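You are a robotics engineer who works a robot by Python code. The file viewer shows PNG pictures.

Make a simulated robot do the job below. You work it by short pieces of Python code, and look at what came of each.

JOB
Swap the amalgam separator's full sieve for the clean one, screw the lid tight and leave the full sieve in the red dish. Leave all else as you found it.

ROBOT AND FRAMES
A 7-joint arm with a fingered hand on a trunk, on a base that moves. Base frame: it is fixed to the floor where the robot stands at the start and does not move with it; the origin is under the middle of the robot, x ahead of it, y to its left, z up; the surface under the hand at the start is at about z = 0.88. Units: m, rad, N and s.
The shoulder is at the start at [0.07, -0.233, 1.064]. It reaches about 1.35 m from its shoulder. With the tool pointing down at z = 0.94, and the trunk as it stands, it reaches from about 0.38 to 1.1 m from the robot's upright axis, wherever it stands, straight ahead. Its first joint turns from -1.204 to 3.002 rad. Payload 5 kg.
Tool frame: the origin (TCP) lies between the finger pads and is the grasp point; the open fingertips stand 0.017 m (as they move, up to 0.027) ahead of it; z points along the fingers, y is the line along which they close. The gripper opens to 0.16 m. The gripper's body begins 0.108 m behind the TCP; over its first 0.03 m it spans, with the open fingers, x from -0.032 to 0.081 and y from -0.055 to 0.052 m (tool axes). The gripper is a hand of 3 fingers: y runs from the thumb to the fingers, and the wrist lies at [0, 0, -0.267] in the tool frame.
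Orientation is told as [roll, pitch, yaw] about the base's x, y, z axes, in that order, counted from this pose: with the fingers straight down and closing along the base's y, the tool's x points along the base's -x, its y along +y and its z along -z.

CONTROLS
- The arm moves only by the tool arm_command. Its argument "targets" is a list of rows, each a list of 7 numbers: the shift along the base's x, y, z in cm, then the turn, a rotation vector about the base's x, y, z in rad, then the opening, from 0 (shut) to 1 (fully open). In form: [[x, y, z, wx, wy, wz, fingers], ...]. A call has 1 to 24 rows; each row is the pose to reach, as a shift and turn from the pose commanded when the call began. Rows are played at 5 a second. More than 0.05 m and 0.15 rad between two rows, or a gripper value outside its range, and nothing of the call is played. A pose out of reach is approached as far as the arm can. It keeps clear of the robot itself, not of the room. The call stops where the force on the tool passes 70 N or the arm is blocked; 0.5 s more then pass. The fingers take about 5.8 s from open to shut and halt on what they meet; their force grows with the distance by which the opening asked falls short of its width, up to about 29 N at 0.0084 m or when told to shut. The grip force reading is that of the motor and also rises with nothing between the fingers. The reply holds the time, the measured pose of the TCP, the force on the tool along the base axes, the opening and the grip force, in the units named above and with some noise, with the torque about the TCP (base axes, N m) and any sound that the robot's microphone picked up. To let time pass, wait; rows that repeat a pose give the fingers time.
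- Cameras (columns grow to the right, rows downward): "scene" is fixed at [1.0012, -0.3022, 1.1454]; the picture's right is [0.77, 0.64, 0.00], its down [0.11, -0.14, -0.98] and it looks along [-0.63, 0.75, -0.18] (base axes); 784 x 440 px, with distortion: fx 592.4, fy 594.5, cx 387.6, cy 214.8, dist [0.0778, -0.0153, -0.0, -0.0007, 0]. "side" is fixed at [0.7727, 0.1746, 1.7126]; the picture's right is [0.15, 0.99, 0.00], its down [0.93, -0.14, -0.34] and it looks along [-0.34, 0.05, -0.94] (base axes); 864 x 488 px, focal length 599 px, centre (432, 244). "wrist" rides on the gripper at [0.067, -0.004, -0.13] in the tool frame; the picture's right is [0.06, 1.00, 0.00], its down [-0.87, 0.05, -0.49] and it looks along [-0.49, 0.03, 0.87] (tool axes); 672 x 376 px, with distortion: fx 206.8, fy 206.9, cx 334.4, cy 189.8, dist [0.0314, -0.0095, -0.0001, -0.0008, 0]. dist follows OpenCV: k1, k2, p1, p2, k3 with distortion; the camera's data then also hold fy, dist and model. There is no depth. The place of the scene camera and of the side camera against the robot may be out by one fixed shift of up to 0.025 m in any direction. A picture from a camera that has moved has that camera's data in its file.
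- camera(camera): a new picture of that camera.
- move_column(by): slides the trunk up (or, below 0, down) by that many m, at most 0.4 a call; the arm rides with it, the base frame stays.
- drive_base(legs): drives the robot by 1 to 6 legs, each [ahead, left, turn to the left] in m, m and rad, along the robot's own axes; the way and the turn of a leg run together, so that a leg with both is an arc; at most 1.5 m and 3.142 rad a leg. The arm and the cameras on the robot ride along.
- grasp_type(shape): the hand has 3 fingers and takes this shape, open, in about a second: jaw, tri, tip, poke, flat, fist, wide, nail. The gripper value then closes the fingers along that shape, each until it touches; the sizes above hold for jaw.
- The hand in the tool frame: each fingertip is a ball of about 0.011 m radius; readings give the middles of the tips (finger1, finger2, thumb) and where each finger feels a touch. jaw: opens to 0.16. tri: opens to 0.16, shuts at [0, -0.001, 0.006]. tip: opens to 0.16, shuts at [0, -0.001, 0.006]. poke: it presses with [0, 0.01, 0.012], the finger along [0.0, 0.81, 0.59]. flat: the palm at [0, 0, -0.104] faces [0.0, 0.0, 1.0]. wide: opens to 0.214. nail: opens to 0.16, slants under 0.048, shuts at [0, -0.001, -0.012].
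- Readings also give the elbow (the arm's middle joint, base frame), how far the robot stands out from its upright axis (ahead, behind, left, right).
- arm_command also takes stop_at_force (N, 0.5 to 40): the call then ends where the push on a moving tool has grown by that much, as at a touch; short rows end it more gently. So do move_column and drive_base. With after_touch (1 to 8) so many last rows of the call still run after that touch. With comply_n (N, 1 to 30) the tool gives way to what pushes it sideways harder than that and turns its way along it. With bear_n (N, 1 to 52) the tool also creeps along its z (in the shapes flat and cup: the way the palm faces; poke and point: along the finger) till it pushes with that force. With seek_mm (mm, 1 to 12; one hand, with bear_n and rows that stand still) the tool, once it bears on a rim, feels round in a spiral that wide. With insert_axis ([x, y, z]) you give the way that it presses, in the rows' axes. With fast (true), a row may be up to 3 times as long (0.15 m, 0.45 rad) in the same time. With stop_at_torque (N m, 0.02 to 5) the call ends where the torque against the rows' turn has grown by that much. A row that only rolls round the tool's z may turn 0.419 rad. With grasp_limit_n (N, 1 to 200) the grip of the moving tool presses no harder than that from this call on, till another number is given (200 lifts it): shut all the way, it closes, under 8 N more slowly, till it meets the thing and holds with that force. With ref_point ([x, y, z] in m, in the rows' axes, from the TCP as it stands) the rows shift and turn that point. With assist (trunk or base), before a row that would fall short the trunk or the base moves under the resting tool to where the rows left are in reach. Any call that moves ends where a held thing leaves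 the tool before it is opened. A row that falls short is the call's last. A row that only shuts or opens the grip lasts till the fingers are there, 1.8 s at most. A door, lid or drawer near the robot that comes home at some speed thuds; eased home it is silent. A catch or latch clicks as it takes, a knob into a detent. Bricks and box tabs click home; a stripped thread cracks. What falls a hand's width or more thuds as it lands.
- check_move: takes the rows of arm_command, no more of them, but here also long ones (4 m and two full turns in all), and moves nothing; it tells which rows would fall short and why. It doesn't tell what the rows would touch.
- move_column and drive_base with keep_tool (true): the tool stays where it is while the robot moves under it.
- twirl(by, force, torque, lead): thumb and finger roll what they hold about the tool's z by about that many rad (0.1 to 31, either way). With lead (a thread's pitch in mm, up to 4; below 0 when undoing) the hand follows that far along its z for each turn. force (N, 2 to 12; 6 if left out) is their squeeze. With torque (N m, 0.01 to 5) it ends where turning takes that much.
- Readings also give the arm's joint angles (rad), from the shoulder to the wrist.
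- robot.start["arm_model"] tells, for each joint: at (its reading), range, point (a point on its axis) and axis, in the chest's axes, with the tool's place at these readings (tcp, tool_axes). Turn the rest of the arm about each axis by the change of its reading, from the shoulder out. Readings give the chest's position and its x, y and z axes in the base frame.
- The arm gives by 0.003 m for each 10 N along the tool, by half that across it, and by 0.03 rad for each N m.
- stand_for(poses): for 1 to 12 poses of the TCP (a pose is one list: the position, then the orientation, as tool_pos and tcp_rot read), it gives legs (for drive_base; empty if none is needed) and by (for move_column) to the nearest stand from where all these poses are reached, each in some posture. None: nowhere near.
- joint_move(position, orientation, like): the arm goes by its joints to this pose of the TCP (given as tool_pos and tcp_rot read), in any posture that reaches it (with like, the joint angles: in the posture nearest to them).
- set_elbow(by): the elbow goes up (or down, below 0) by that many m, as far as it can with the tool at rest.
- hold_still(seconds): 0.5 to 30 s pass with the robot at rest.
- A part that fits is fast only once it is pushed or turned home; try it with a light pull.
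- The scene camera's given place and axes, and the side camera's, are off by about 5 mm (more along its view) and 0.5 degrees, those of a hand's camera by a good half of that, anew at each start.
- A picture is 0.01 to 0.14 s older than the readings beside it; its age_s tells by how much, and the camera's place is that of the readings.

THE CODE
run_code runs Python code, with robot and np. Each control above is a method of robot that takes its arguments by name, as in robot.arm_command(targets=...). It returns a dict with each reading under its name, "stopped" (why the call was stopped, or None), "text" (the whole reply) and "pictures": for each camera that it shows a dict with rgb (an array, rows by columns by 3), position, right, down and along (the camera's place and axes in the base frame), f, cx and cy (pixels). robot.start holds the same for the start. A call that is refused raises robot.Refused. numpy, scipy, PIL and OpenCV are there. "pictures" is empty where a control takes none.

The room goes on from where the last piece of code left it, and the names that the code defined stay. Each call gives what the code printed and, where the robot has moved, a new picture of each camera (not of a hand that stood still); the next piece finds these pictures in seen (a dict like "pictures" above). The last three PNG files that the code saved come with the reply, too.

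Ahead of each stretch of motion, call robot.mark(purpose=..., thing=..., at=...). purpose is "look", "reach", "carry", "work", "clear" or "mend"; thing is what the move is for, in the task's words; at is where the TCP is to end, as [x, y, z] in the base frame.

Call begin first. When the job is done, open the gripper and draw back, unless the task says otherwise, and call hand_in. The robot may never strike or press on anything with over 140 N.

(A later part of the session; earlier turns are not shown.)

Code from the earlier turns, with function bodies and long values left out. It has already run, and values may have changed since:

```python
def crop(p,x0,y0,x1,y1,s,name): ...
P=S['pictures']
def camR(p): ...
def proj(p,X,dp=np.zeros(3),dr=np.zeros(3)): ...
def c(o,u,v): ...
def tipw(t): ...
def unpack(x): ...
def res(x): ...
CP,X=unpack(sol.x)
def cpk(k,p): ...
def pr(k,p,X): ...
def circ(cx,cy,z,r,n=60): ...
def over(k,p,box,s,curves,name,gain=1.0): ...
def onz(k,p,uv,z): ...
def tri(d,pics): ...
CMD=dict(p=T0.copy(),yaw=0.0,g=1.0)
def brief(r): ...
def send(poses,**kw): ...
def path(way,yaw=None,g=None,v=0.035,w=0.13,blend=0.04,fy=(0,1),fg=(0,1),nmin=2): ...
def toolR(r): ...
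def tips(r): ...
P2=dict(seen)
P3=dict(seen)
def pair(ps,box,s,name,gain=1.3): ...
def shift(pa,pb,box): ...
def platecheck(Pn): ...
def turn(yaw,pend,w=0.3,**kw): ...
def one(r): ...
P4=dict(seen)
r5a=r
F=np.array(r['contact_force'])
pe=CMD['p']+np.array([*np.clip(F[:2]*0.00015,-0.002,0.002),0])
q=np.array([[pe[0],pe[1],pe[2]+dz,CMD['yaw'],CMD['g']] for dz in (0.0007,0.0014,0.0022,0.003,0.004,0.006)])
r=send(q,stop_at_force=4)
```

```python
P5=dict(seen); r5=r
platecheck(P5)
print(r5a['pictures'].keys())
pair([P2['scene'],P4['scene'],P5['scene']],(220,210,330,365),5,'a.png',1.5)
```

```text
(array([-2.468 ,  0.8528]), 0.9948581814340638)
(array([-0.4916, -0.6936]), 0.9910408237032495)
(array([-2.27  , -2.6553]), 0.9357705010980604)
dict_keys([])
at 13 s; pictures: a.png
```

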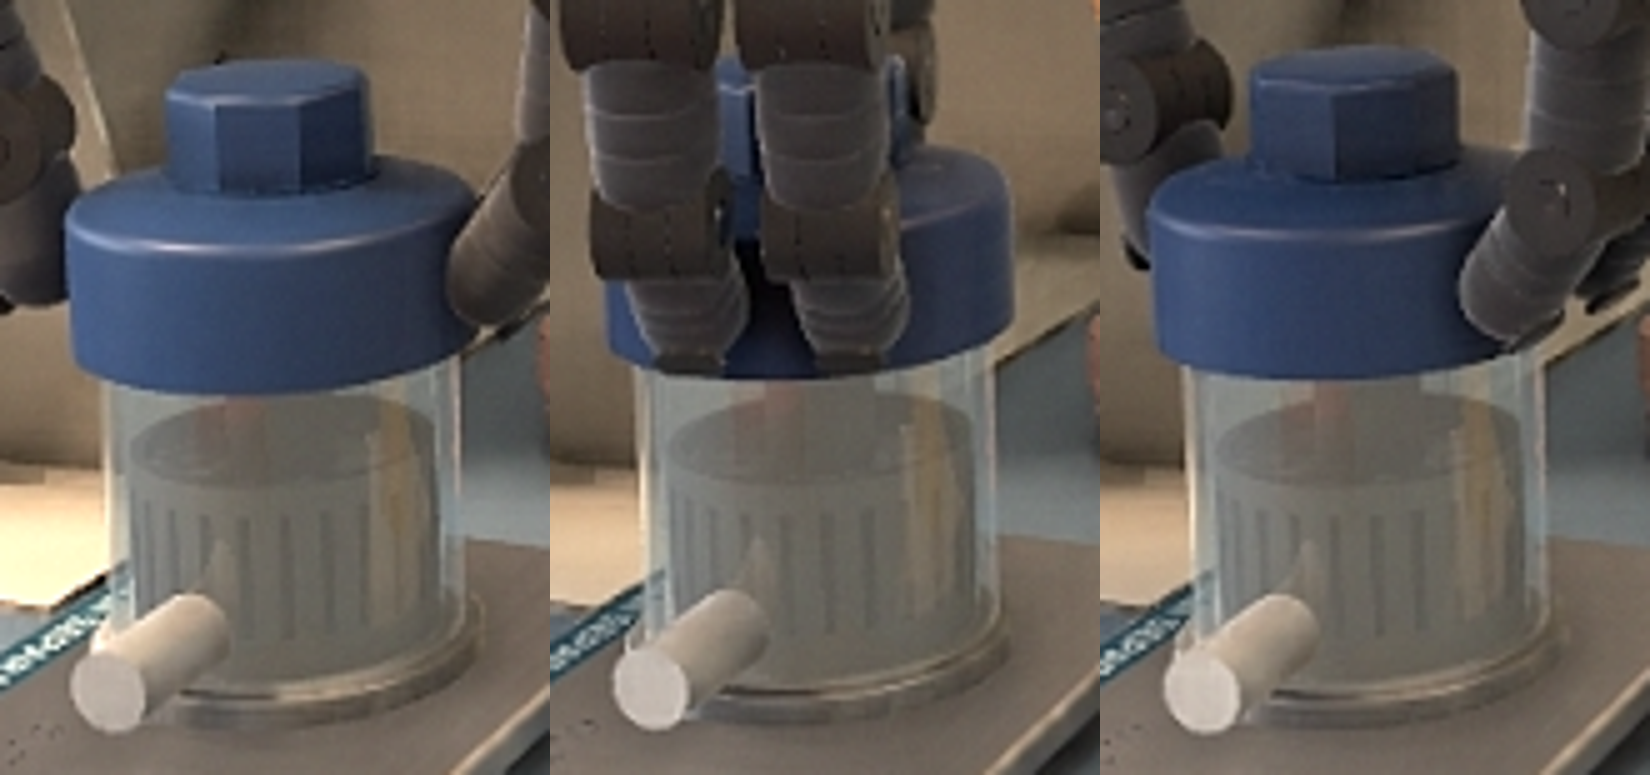

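```python
robot.mark(purpose='work',thing='lid',at=[0.5228,0.0793,1.005])
pe=CMD['p'].copy()
q=np.array([[pe[0],pe[1],pe[2]+dz,CMD['yaw'],CMD['g']] for dz in (0.0007,0.0014,0.0022,0.003,0.004,0.006,0.01,0.015,0.02)])
r=send(q,stop_at_force=5); one(r)
print(r['text'])
```

```text
stopped in row 3: the force on the tool changed by as much as was asked; the commanded pose now lies on the row's line, as far along as the tool got cmd [0.5228 0.0793 0.9848] 4.948 pos [0.5228, 0.0793, 0.9848] [0.0, 0.001, -1.335] F [-2.6, 0.9, -1.6] None T [0.0, 0.05, -0.04] w 0.0718 29.1 []
t: 14.4
tool_pos: [0.5228, 0.0793, 0.9848]
tcp_rot: [0.0, 0.001, -1.335]
contact_force: [-2.6, 0.9, -1.6]
ft_torque: [0.0, 0.05, -0.04]
gripper_width: 0.0718
grip_force: 29.1
shape: jaw
fingertips: [[0.0156, 0.0452, 0.0063], [-0.0146, 0.0459, 0.006], [-0.0007, -0.0499, 0.0048]]
touch: [[0.0116, 0.0373, 0.006], [-0.0125, 0.0394, 0.0057], [0.0008, -0.0408, 0.0052]]
joint angles: [2.642, 0.159, -2.133, 2.136, -0.695, 0.719, -2.948]
elbow: [0.3543, -0.2897, 1.5427]
joints allow a turn about the tool's z of: [6.109, 0.0]
trunk travel left (down, up): [-0.454, 0.486]
robot x, y, heading: [0.0023, -0.0002, 0.001]
stands out: [0.614, 0.28, 0.28, 0.39]
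chest position: [0.0036, -0.0024, 1.0628]
chest axes: [[1.0, 0.0, -0.0031], [0.0, 1.0, 0.0017], [0.0031, -0.0017, 1.0]]
stopped in row 3: the force on the tool changed by as much as was asked; the commanded pose now lies on the row's line, as far along as the tool got
at 14 s; pictures: scene, wrist, side
```

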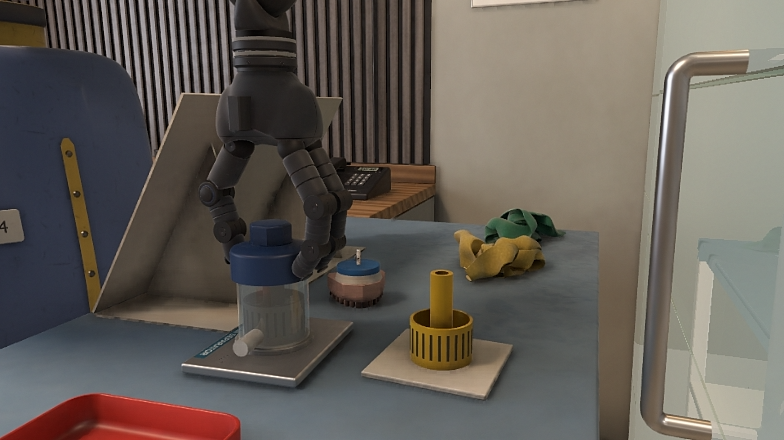

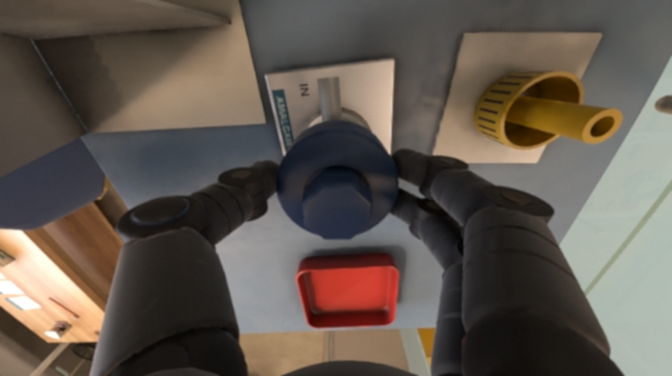

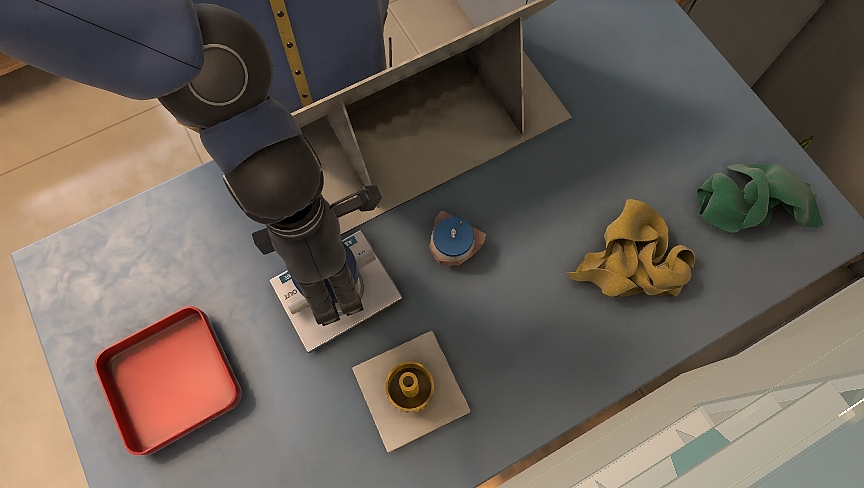

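```python
L=np.array([0.5232,0.0767])
robot.mark(purpose='reach',thing='lid',at=[*map(float,L),0.9845])
p0=CMD['p'].copy(); y0=CMD['yaw']
n=15; t=np.arange(1,n+1)/n
pe=np.array([*L,0.9845])
q=np.vstack([[*p0,y0,0.58],np.column_stack([p0+np.outer(t,pe-p0),y0+t*(-0.7-y0),np.full(n,0.58)])])
try:
    r=send(q); one(r)
except robot.Refused as e: print(e)
```

```text
None cmd [0.5232 0.0767 0.9845] -0.7 pos [0.5256, 0.0754, 0.9843] [0.002, 0.0, -0.698] F [0.2, 0.1, -0.3] None T [-0.01, 0.01, -0.03] w 0.0923 0.0 []
at 19 s; pictures: scene, wrist, side
```

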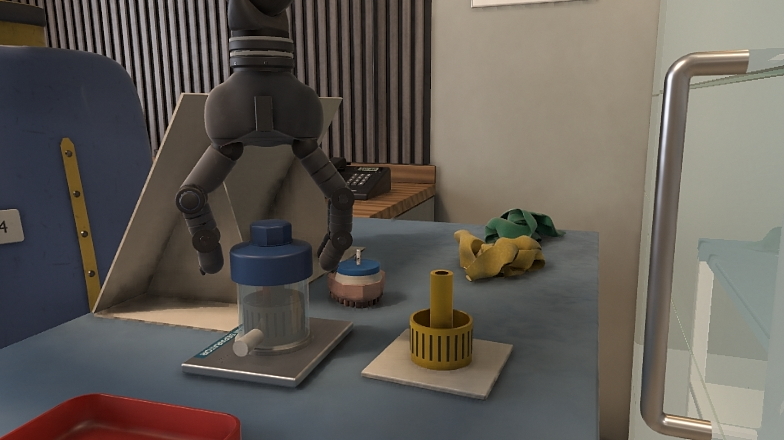

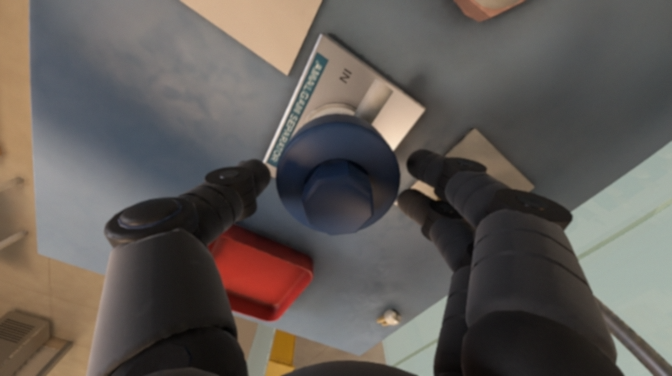

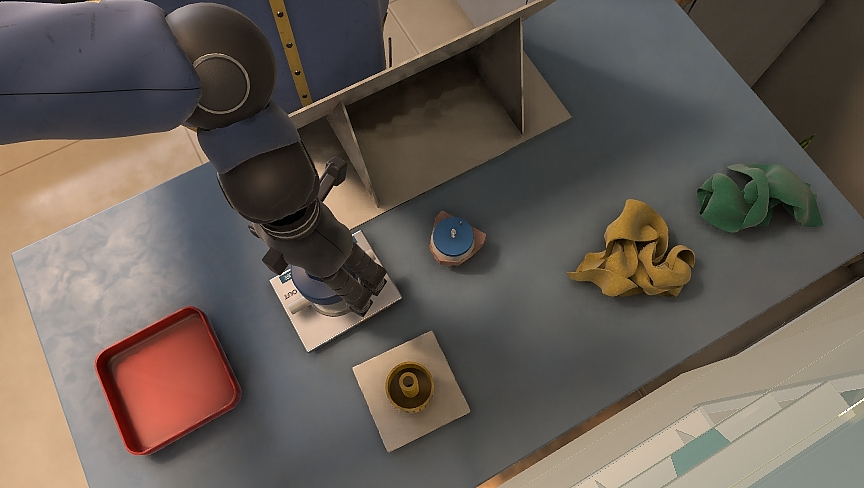

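```python
P6=dict(seen); r6=r
pair([P5['wrist'],P6['wrist']],(260,100,420,260),5,'c.png',1.8)
print(r['joint angles'])
def lidcur(c_,z): return [circ(*c_,1.0127+z,0.021),circ(*c_,0.9865+z,0.041),circ(*c_,0.960+z,0.041)]
over('wrist',P6['wrist'],(260,100,420,260),6,lidcur(L,0.003),'a.png',1.6)
over('scene',P6['scene'],(220,210,330,300),9,lidcur(L,0.003),'b.png',1.6)
```

```text
[2.285, 0.283, -1.714, 2.115, -1.246, 0.609, 2.583]
at 19 s; pictures: c.png, a.png, b.png
```

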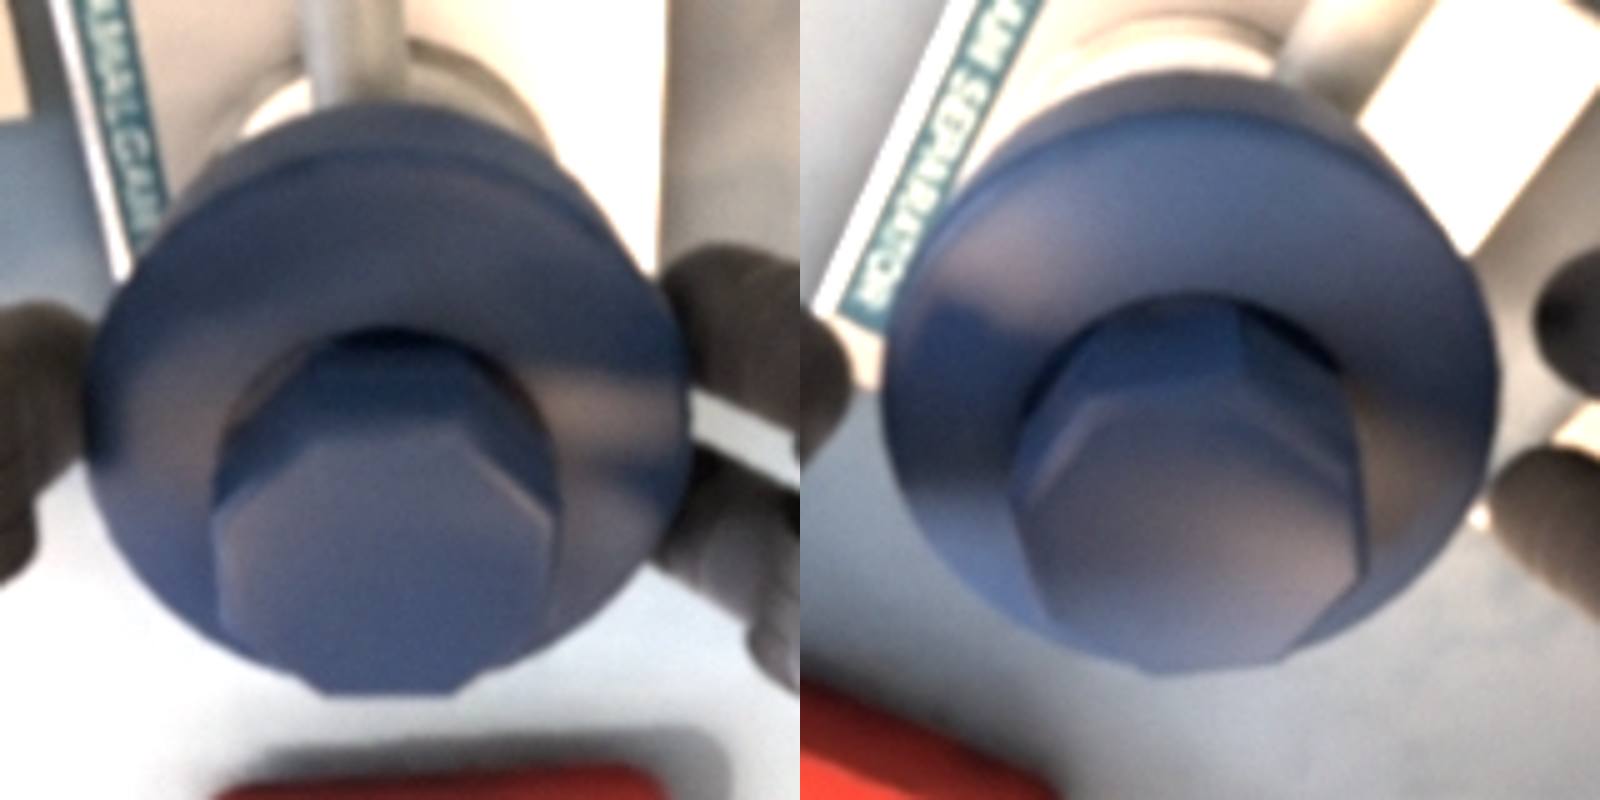

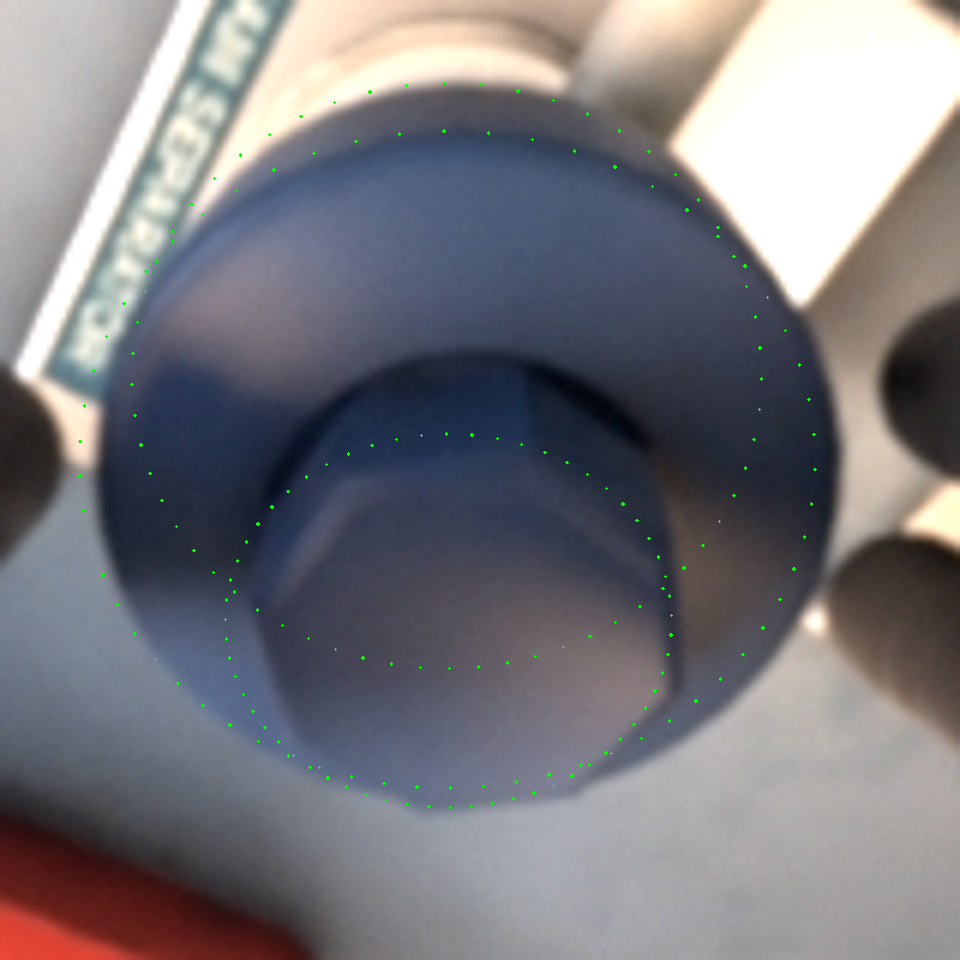

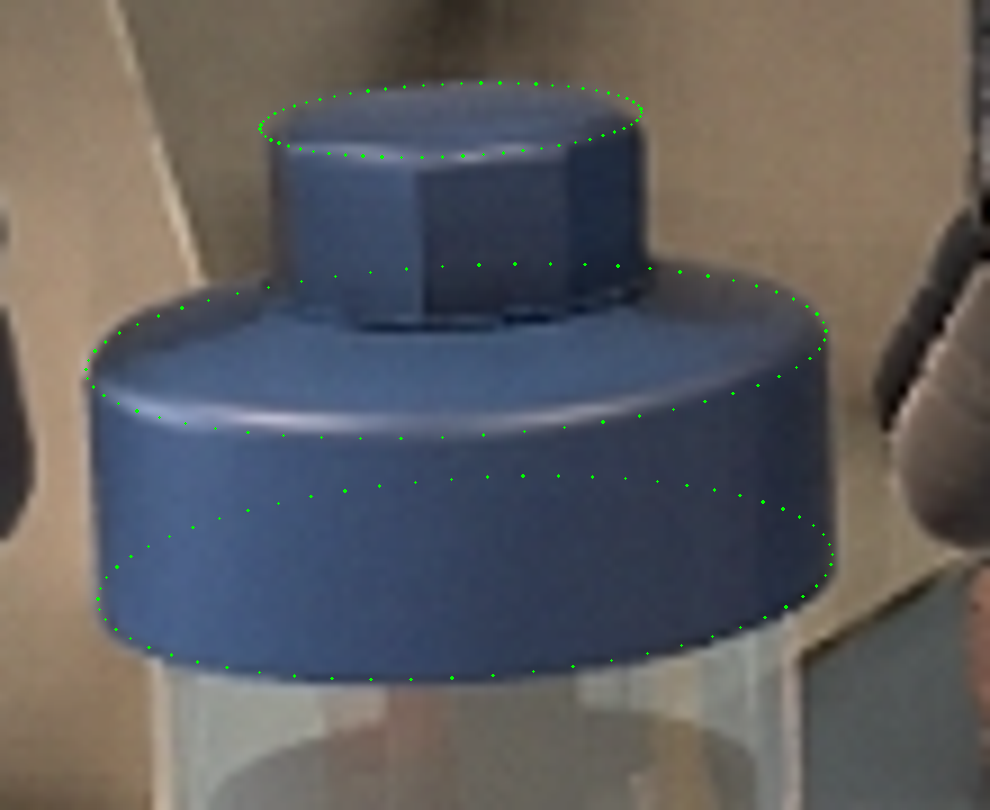

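```python
CP['wrist']=(CP['wrist'][0]-0.0023*np.array(P['wrist']['right']),CP['wrist'][1])
CMD['p']=np.array(r['tool_pos'])
pe=CMD['p']+[-0.0018,0.0017,0]
r=send(np.array([[*pe,-0.7,0.56],[*pe,-0.7,0.34]])); one(r); print(r['fingertips'])
robot.mark(purpose='work',thing='lid',at=[*map(float,L),0.987])
extra=0.0009
for i in range(4):
    F=np.array(r['contact_force'])
    pe=CMD['p']+np.array([*np.clip(F[:2]*0.00012,-0.0015,0.0015),1.4*0.003/6.283+extra])
    r=turn(CMD['yaw']+1.4,pe,stop_at_torque=0.6); one(r)
    Fz=r['contact_force'][2]
    if r['stopped'] or Fz>-1.5: break
    extra=np.clip((Fz+4)*0.0002,-0.001,0.0006)
```

```text
None cmd [0.5238 0.0771 0.9843] -0.7 pos [0.5229, 0.0783, 0.9842] [0.003, 0.0, -0.696] F [-2.2, -3.4, -0.3] None T [0.04, 0.0, -0.02] w 0.0713 28.7 []
[[0.0147, 0.0438, 0.0059], [-0.015, 0.0464, 0.0059], [-0.0001, -0.0486, 0.0047]]
None cmd [0.5235 0.0767 0.9859] 0.7 pos [0.5228, 0.0773, 0.9854] [0.0, 0.005, 0.7] F [-2.2, -5.7, -3.4] None T [0.06, 0.05, -0.05] w 0.0712 29.2 []
None cmd [0.5233 0.076  0.9867] 2.1 pos [0.5236, 0.0754, 0.985] [-0.001, 0.0, 2.101] F [4.8, -3.4, -4.1] None T [-0.08, 0.09, -0.04] w 0.0712 28.6 []
None cmd [0.5238 0.0756 0.9873] 3.5 pos [0.5252, 0.0765, 0.9852] [0.003, 0.003, -2.779] F [5.0, 0.2, 0.2] None T [-0.05, -0.07, -0.03] w 0.0712 29.1 []
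at 25 s; pictures: scene, wrist, side
```

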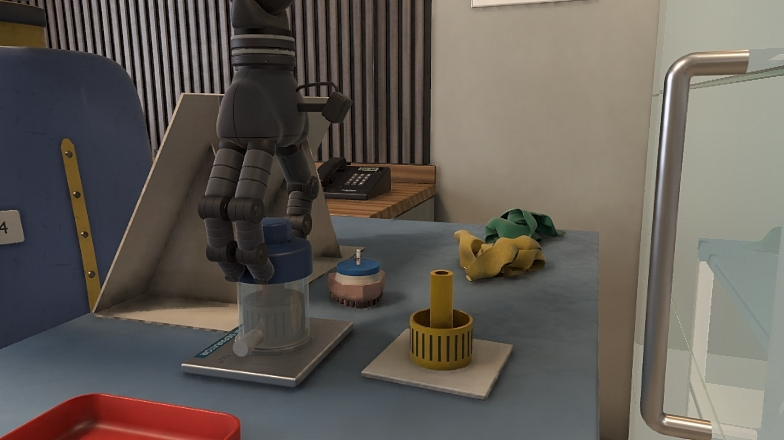

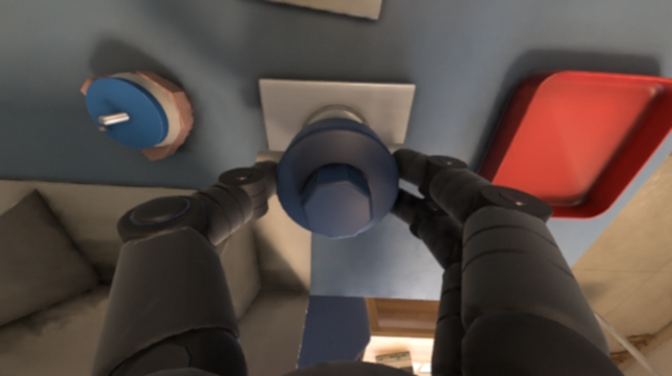

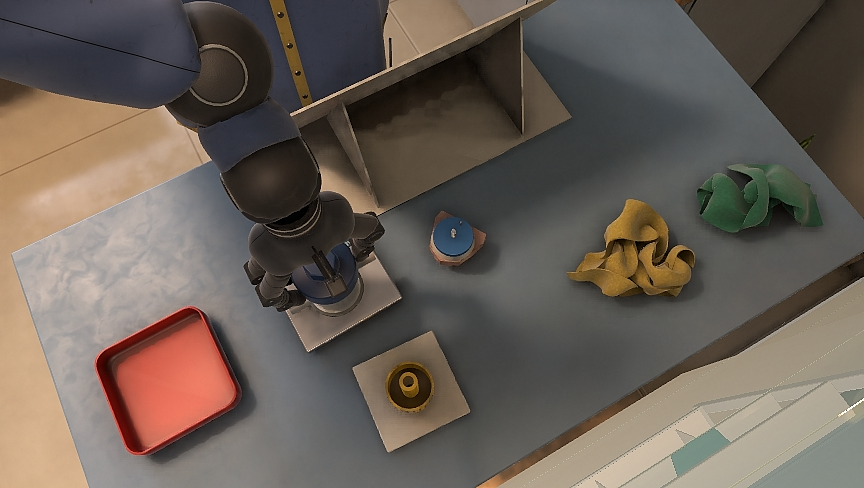

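```python
P7=dict(seen); r7=r
platecheck(P7)
pair([P6['scene'],P7['scene']],(220,210,330,365),7,'a.png',1.5)
print(r['text'])
```

```text
(array([-2.4104,  0.8827]), 0.9912123657073246)
(array([-0.3338, -0.6104]), 0.9767793976365512)
(array([-3.4306, -1.8275]), 0.9243403270407398)
t: 24.9
tool_pos: [0.5252, 0.0765, 0.9852]
tcp_rot: [0.003, 0.003, -2.779]
contact_force: [5.0, 0.2, 0.2]
ft_torque: [-0.05, -0.07, -0.03]
gripper_width: 0.0712
grip_force: 29.1
shape: jaw
fingertips: [[0.0147, 0.0438, 0.0059], [-0.015, 0.0464, 0.0059], [-0.0001, -0.0486, 0.0047]]
touch: [[0.0116, 0.0372, 0.0054], [-0.0128, 0.0392, 0.0064], [-0.0009, -0.0403, 0.0052]]
joint angles: [2.541, 0.216, -2.005, 2.131, -0.88, 0.693, -1.552]
elbow: [0.3964, -0.3196, 1.5125]
joints allow a turn about the tool's z of: [4.538, -1.571]
trunk travel left (down, up): [-0.454, 0.486]
robot x, y, heading: [0.0023, -0.0002, 0.001]
stands out: [0.611, 0.28, 0.28, 0.415]
chest position: [0.0042, -0.0023, 1.0613]
chest axes: [[1.0, 0.0001, -0.0038], [-0.0001, 1.0, 0.0017], [0.0038, -0.0017, 1.0]]
at 25 s; pictures: a.png
```

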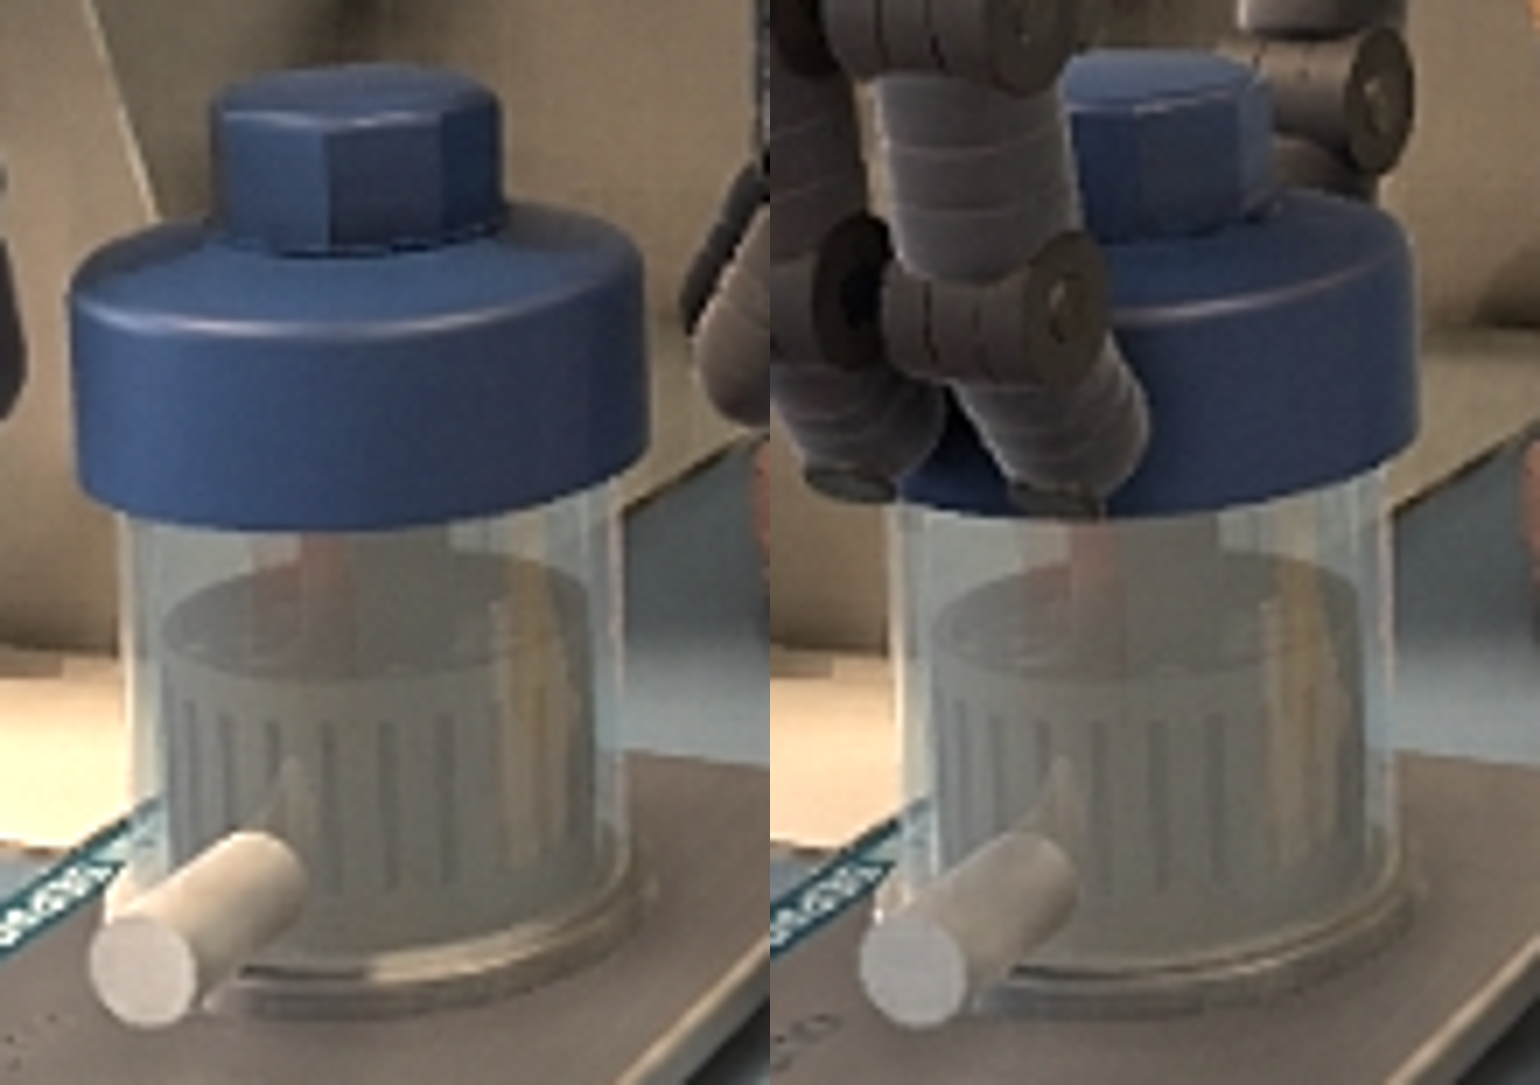

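```python
robot.mark(purpose='work',thing='lid',at=[*map(float,L),1.005])
pe=CMD['p']+np.array([0.0003,0.0008,0.0015])
r=turn(4.95,pe,stop_at_torque=0.6); one(r)
if r['contact_force'][2]>-2.5:
    pe=CMD['p'].copy()
    q=np.array([[pe[0],pe[1],pe[2]+dz,CMD['yaw'],CMD['g']] for dz in (0.0007,0.0014,0.0022,0.003,0.004,0.006,0.01,0.015,0.02)])
    r=send(q,stop_at_force=5); one(r)
```

```text
None cmd [0.5241 0.0764 0.9888] 4.95 pos [0.5243, 0.0784, 0.9869] [0.002, 0.0, -1.336] F [-0.4, -0.8, -3.0] None T [0.03, -0.05, -0.02] w 0.0709 29.3 []
at 26 s; pictures: scene, wrist, side
```

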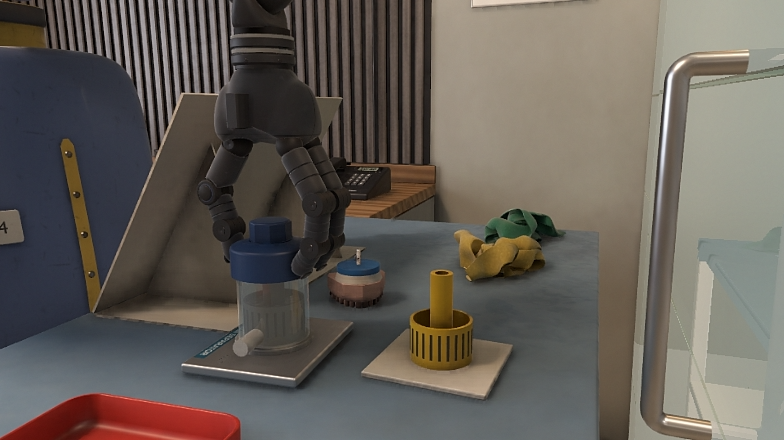

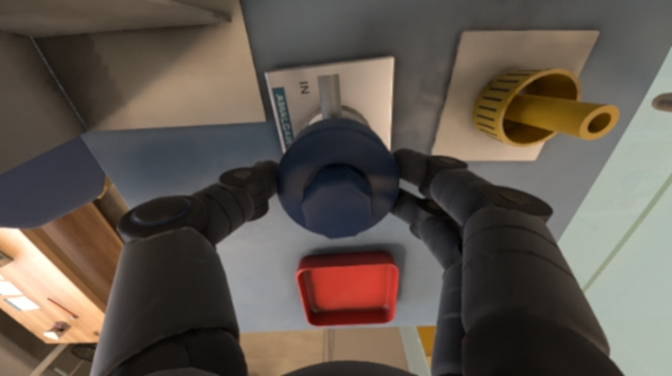

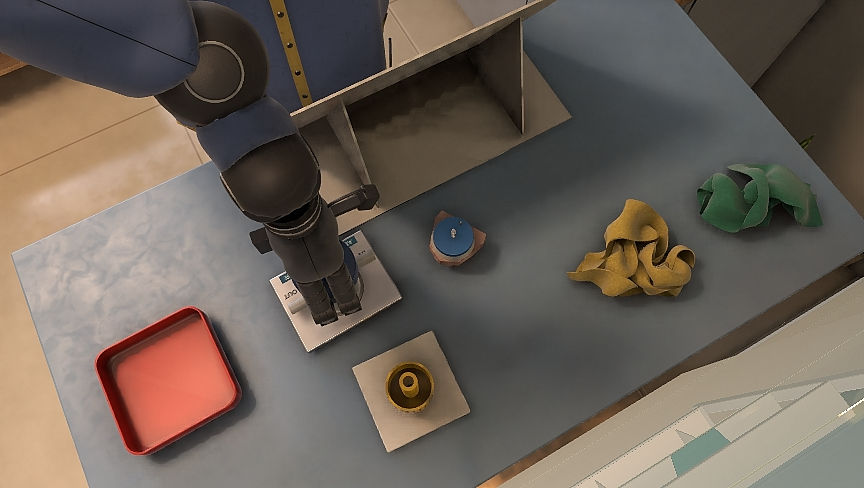

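```python
P8=dict(seen); r8=r
pair([P2['scene'],P6['scene'],P8['scene']],(220,205,330,315),5,'a.png',1.5)
def edge(Pn,x0,x1,y0,y1):
    a=np.asarray(Pn['scene']['rgb']).astype(float)[y0:y1,x0:x1]
    s=((a[...,2]-a[...,0])/(a.sum(2))).mean(1)
    hi=s[:3].mean(); lo=s[-3:].mean()
    return y0+((s-lo)/(hi-lo)).sum()
for nm,Pn in [('0',P),('2',P2),('5',P5),('6',P6),('7',P7),('8',P8)]:
    dx=0 if nm in '02' else -3
    print(nm,edge(Pn,278+dx,286+dx,274,295))
print(r['chest position'],r['joint angles'])
```

```text
0 288.29063751180774
2 288.64813163829723
5 285.3730309311623
6 285.50137599548594
7 283.3629156480574
8 282.6629154200846
[0.0038, -0.0026, 1.0613] [2.644, 0.166, -2.128, 2.138, -0.702, 0.719, -2.951]
at 26 s; pictures: a.png
```

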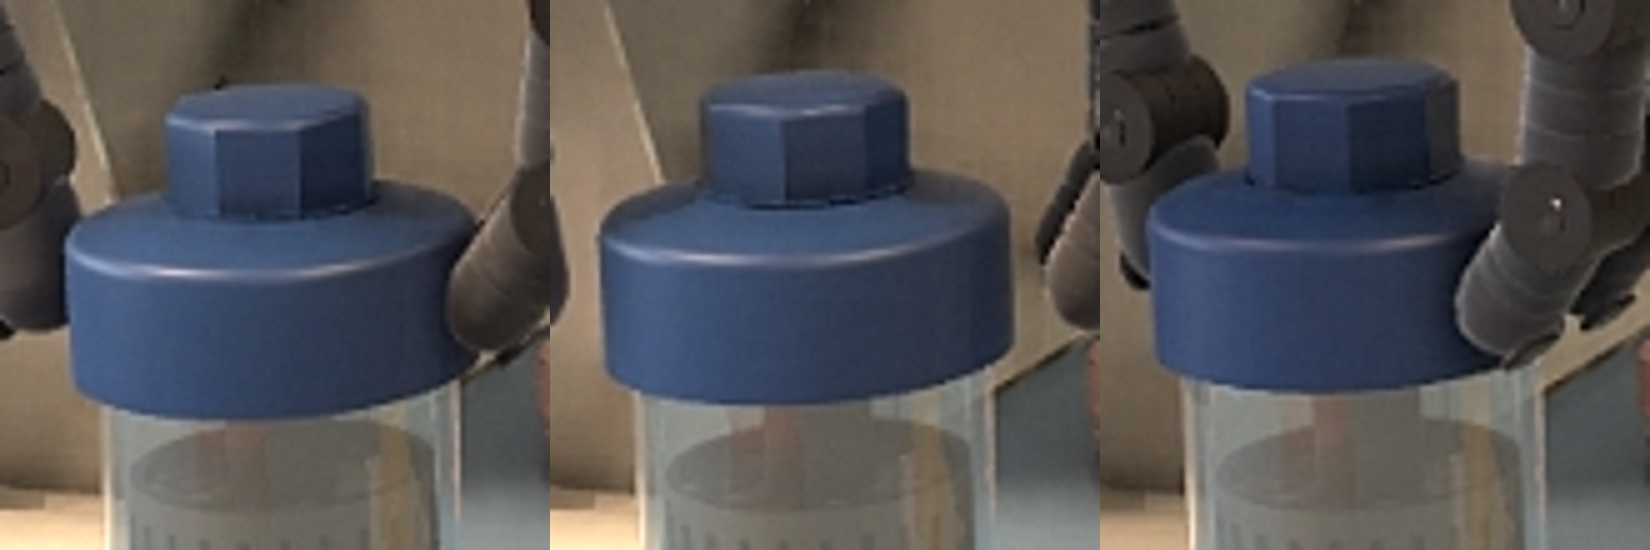

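```python
robot.mark(purpose='reach',thing='lid',at=[*map(float,L),0.987])
p0=CMD['p'].copy(); y0=CMD['yaw']
n=15; t=np.arange(1,n+1)/n
pe=np.array([0.5239,0.0760,0.9882])
q=np.vstack([[*p0,y0,0.58],np.column_stack([p0+np.outer(t,pe-p0),y0+t*(-0.7-y0),np.full(n,0.58)]),[*pe,-0.7,0.34]])
r=send(q); one(r); print(r['fingertips'])
robot.mark(purpose='work',thing='lid',at=[*map(float,L),0.99])
extra=0.0011
for i in range(4):
    F=np.array(r['contact_force'])
    pe=CMD['p']+np.array([*np.clip(F[:2]*0.0001,-0.001,0.001),1.4*0.0032/6.283+extra])
    r=turn(CMD['yaw']+1.4,pe,stop_at_torque=0.6); one(r)
    print('edge',edge(robot.camera(camera='scene')['pictures'],275,283,270,292))
    Fz=r['contact_force'][2]
    if r['stopped'] or Fz>-1.8: break
    extra=np.clip((Fz+5)*0.0002,-0.001,0.0006)
```

```text
None cmd [0.5239 0.076  0.9882] -0.7 pos [0.5232, 0.0773, 0.9862] [0.003, 0.002, -0.697] F [-0.5, -2.9, 0.1] None T [-0.02, -0.07, 0.01] w 0.0719 28.9 []
[[0.0147, 0.0461, 0.0057], [-0.015, 0.0464, 0.0059], [-0.0001, -0.0486, 0.0047]]
None cmd [0.5239 0.0757 0.99  ] 0.7 pos [0.5239, 0.0773, 0.9907] [0.001, 0.004, 0.704] F [-0.3, -3.1, -0.1] None T [-0.04, 0.02, 0.0] w 0.0716 29.0 []
edge 278.77362132103696
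at 34 s; pictures: scene, wrist, side
```

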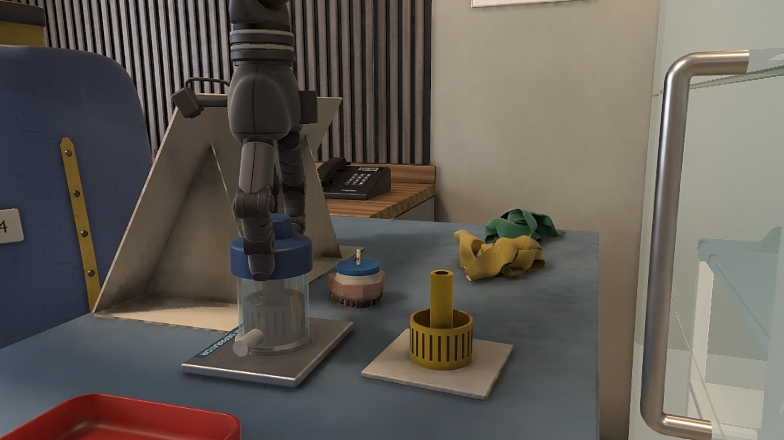

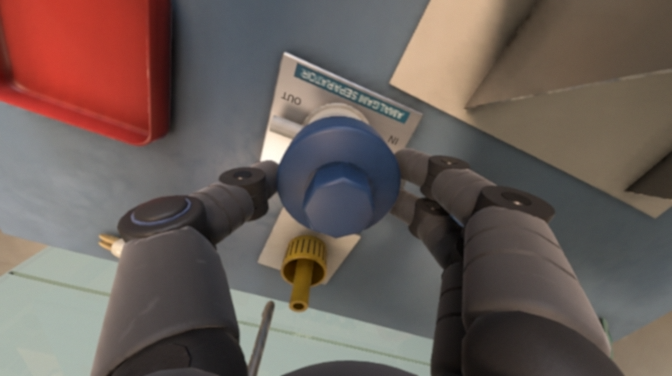

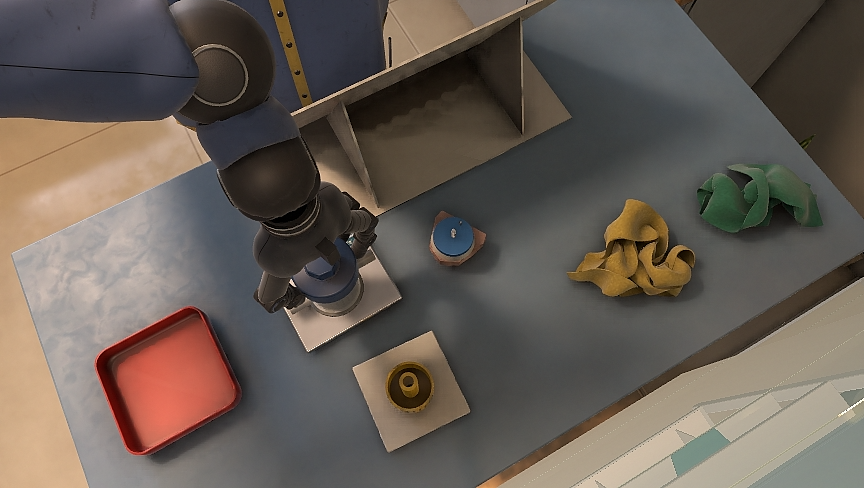

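```python
P9=dict(seen); r9=r
LP=np.array([0.70,0.02])
robot.mark(purpose='carry',thing='lid',at=[*map(float,LP),0.902])
pe=CMD['p'].copy()
q=np.array([[pe[0],pe[1]-0.0003,pe[2]+dz,CMD['yaw'],CMD['g']] for dz in (0.002,0.005,0.01,0.015,0.02,0.025,0.03,0.035,0.04)])
r=send(q,stop_at_force=6); one(r)
```

```text
None cmd [0.5239 0.0754 1.03  ] 0.7 pos [0.5228, 0.0773, 1.0293] [0.004, 0.001, 0.697] F [0.1, 0.1, -0.8] None T [-0.01, -0.05, -0.02] w 0.0716 29.1 []
at 36 s; pictures: scene, wrist, side
```

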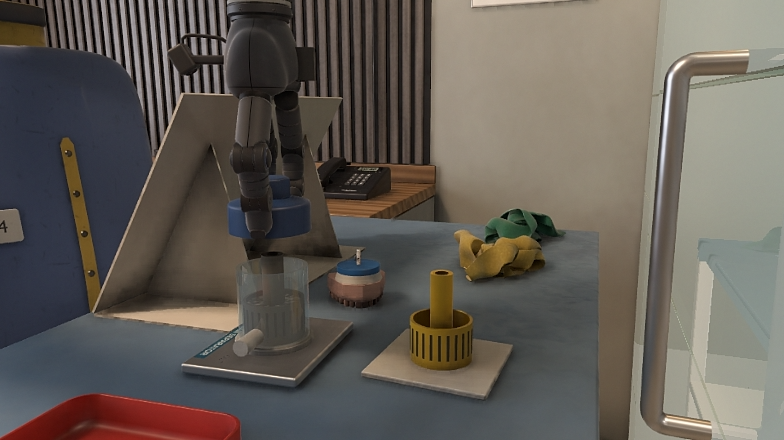

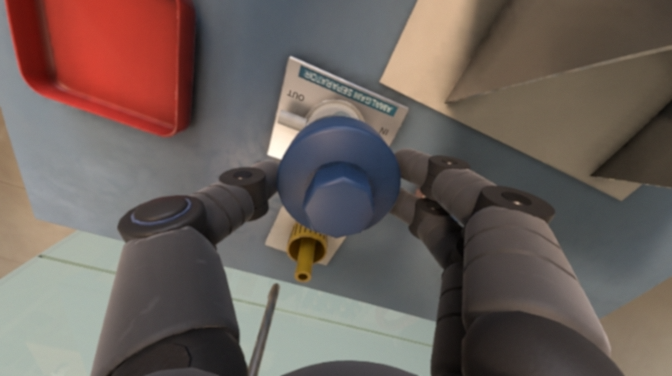

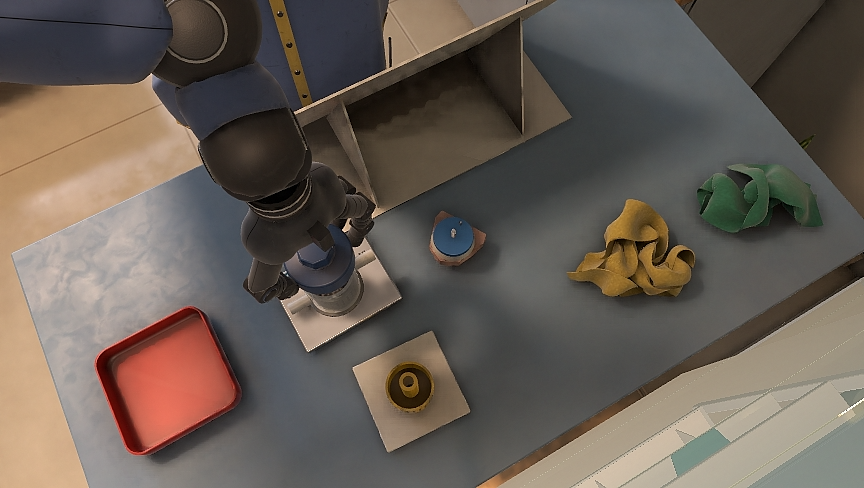

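```python
P10=dict(seen); r10=r
LP=np.array([0.705,0.014])
robot.mark(purpose='carry',thing='lid',at=[*map(float,LP),0.902])
r=send(path([[*LP,1.035],[*LP,0.911]],blend=0.085)); one(r)
q=np.array([[*LP,z,CMD['yaw'],CMD['g']] for z in (0.908,0.905,0.903,0.9015,0.900,0.8985,0.897,0.8955)])
r=send(q,stop_at_force=2.5); one(r)
```

```text
None cmd [0.705 0.014 0.911] 0.7 pos [0.7053, 0.0136, 0.9098] [0.002, 0.003, 0.697] F [-0.2, 0.6, -0.3] None T [0.01, -0.02, -0.02] w 0.0716 29.2 []
stopped in row 5: the force on the tool changed by as much as was asked; the commanded pose now lies on the row's line, as far along as the tool got cmd [0.7059 0.0155 0.9018] 0.699 pos [0.7059, 0.0155, 0.9018] [0.003, 0.002, 0.699] F [-0.3, 1.0, 0.8] None T [0.03, 0.01, -0.01] w 0.0716 28.6 []
at 40 s; pictures: scene, wrist, side
```

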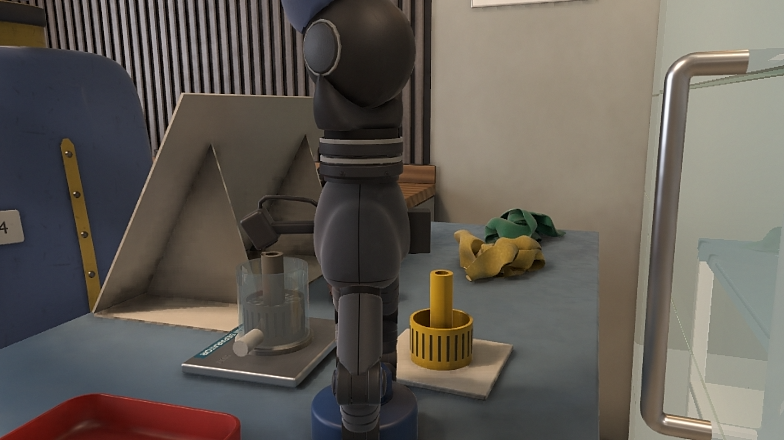

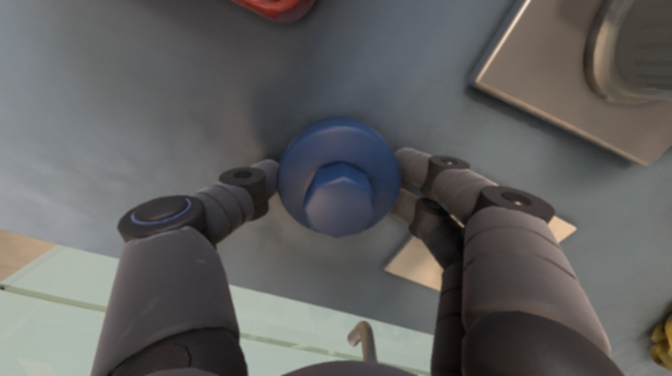

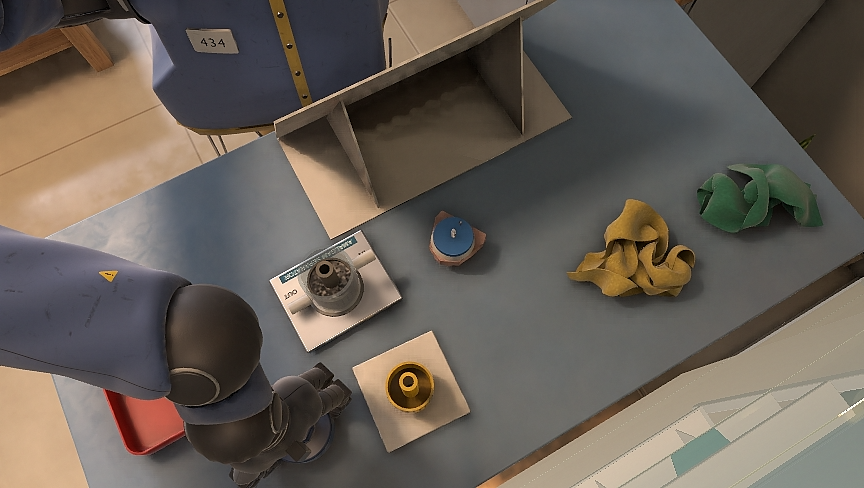

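```python
P11=dict(seen); r11=r; LIDPOSE=np.array(r['tool_pos'])
cur=[circ(*L,0.984,0.0115,30),circ(*L,0.975,0.036),circ(*L,0.975,0.033)]
over('scene',P10['scene'],(225,235,320,360),8,cur,'a.png',1.5)
over('side',P11['side'],(290,240,375,325),12,cur,'b.png',1.3)
over('scene',P11['scene'],(225,235,320,360),8,[],'c.png',1.5)
```

```text
at 40 s; pictures: a.png, b.png, c.png
```

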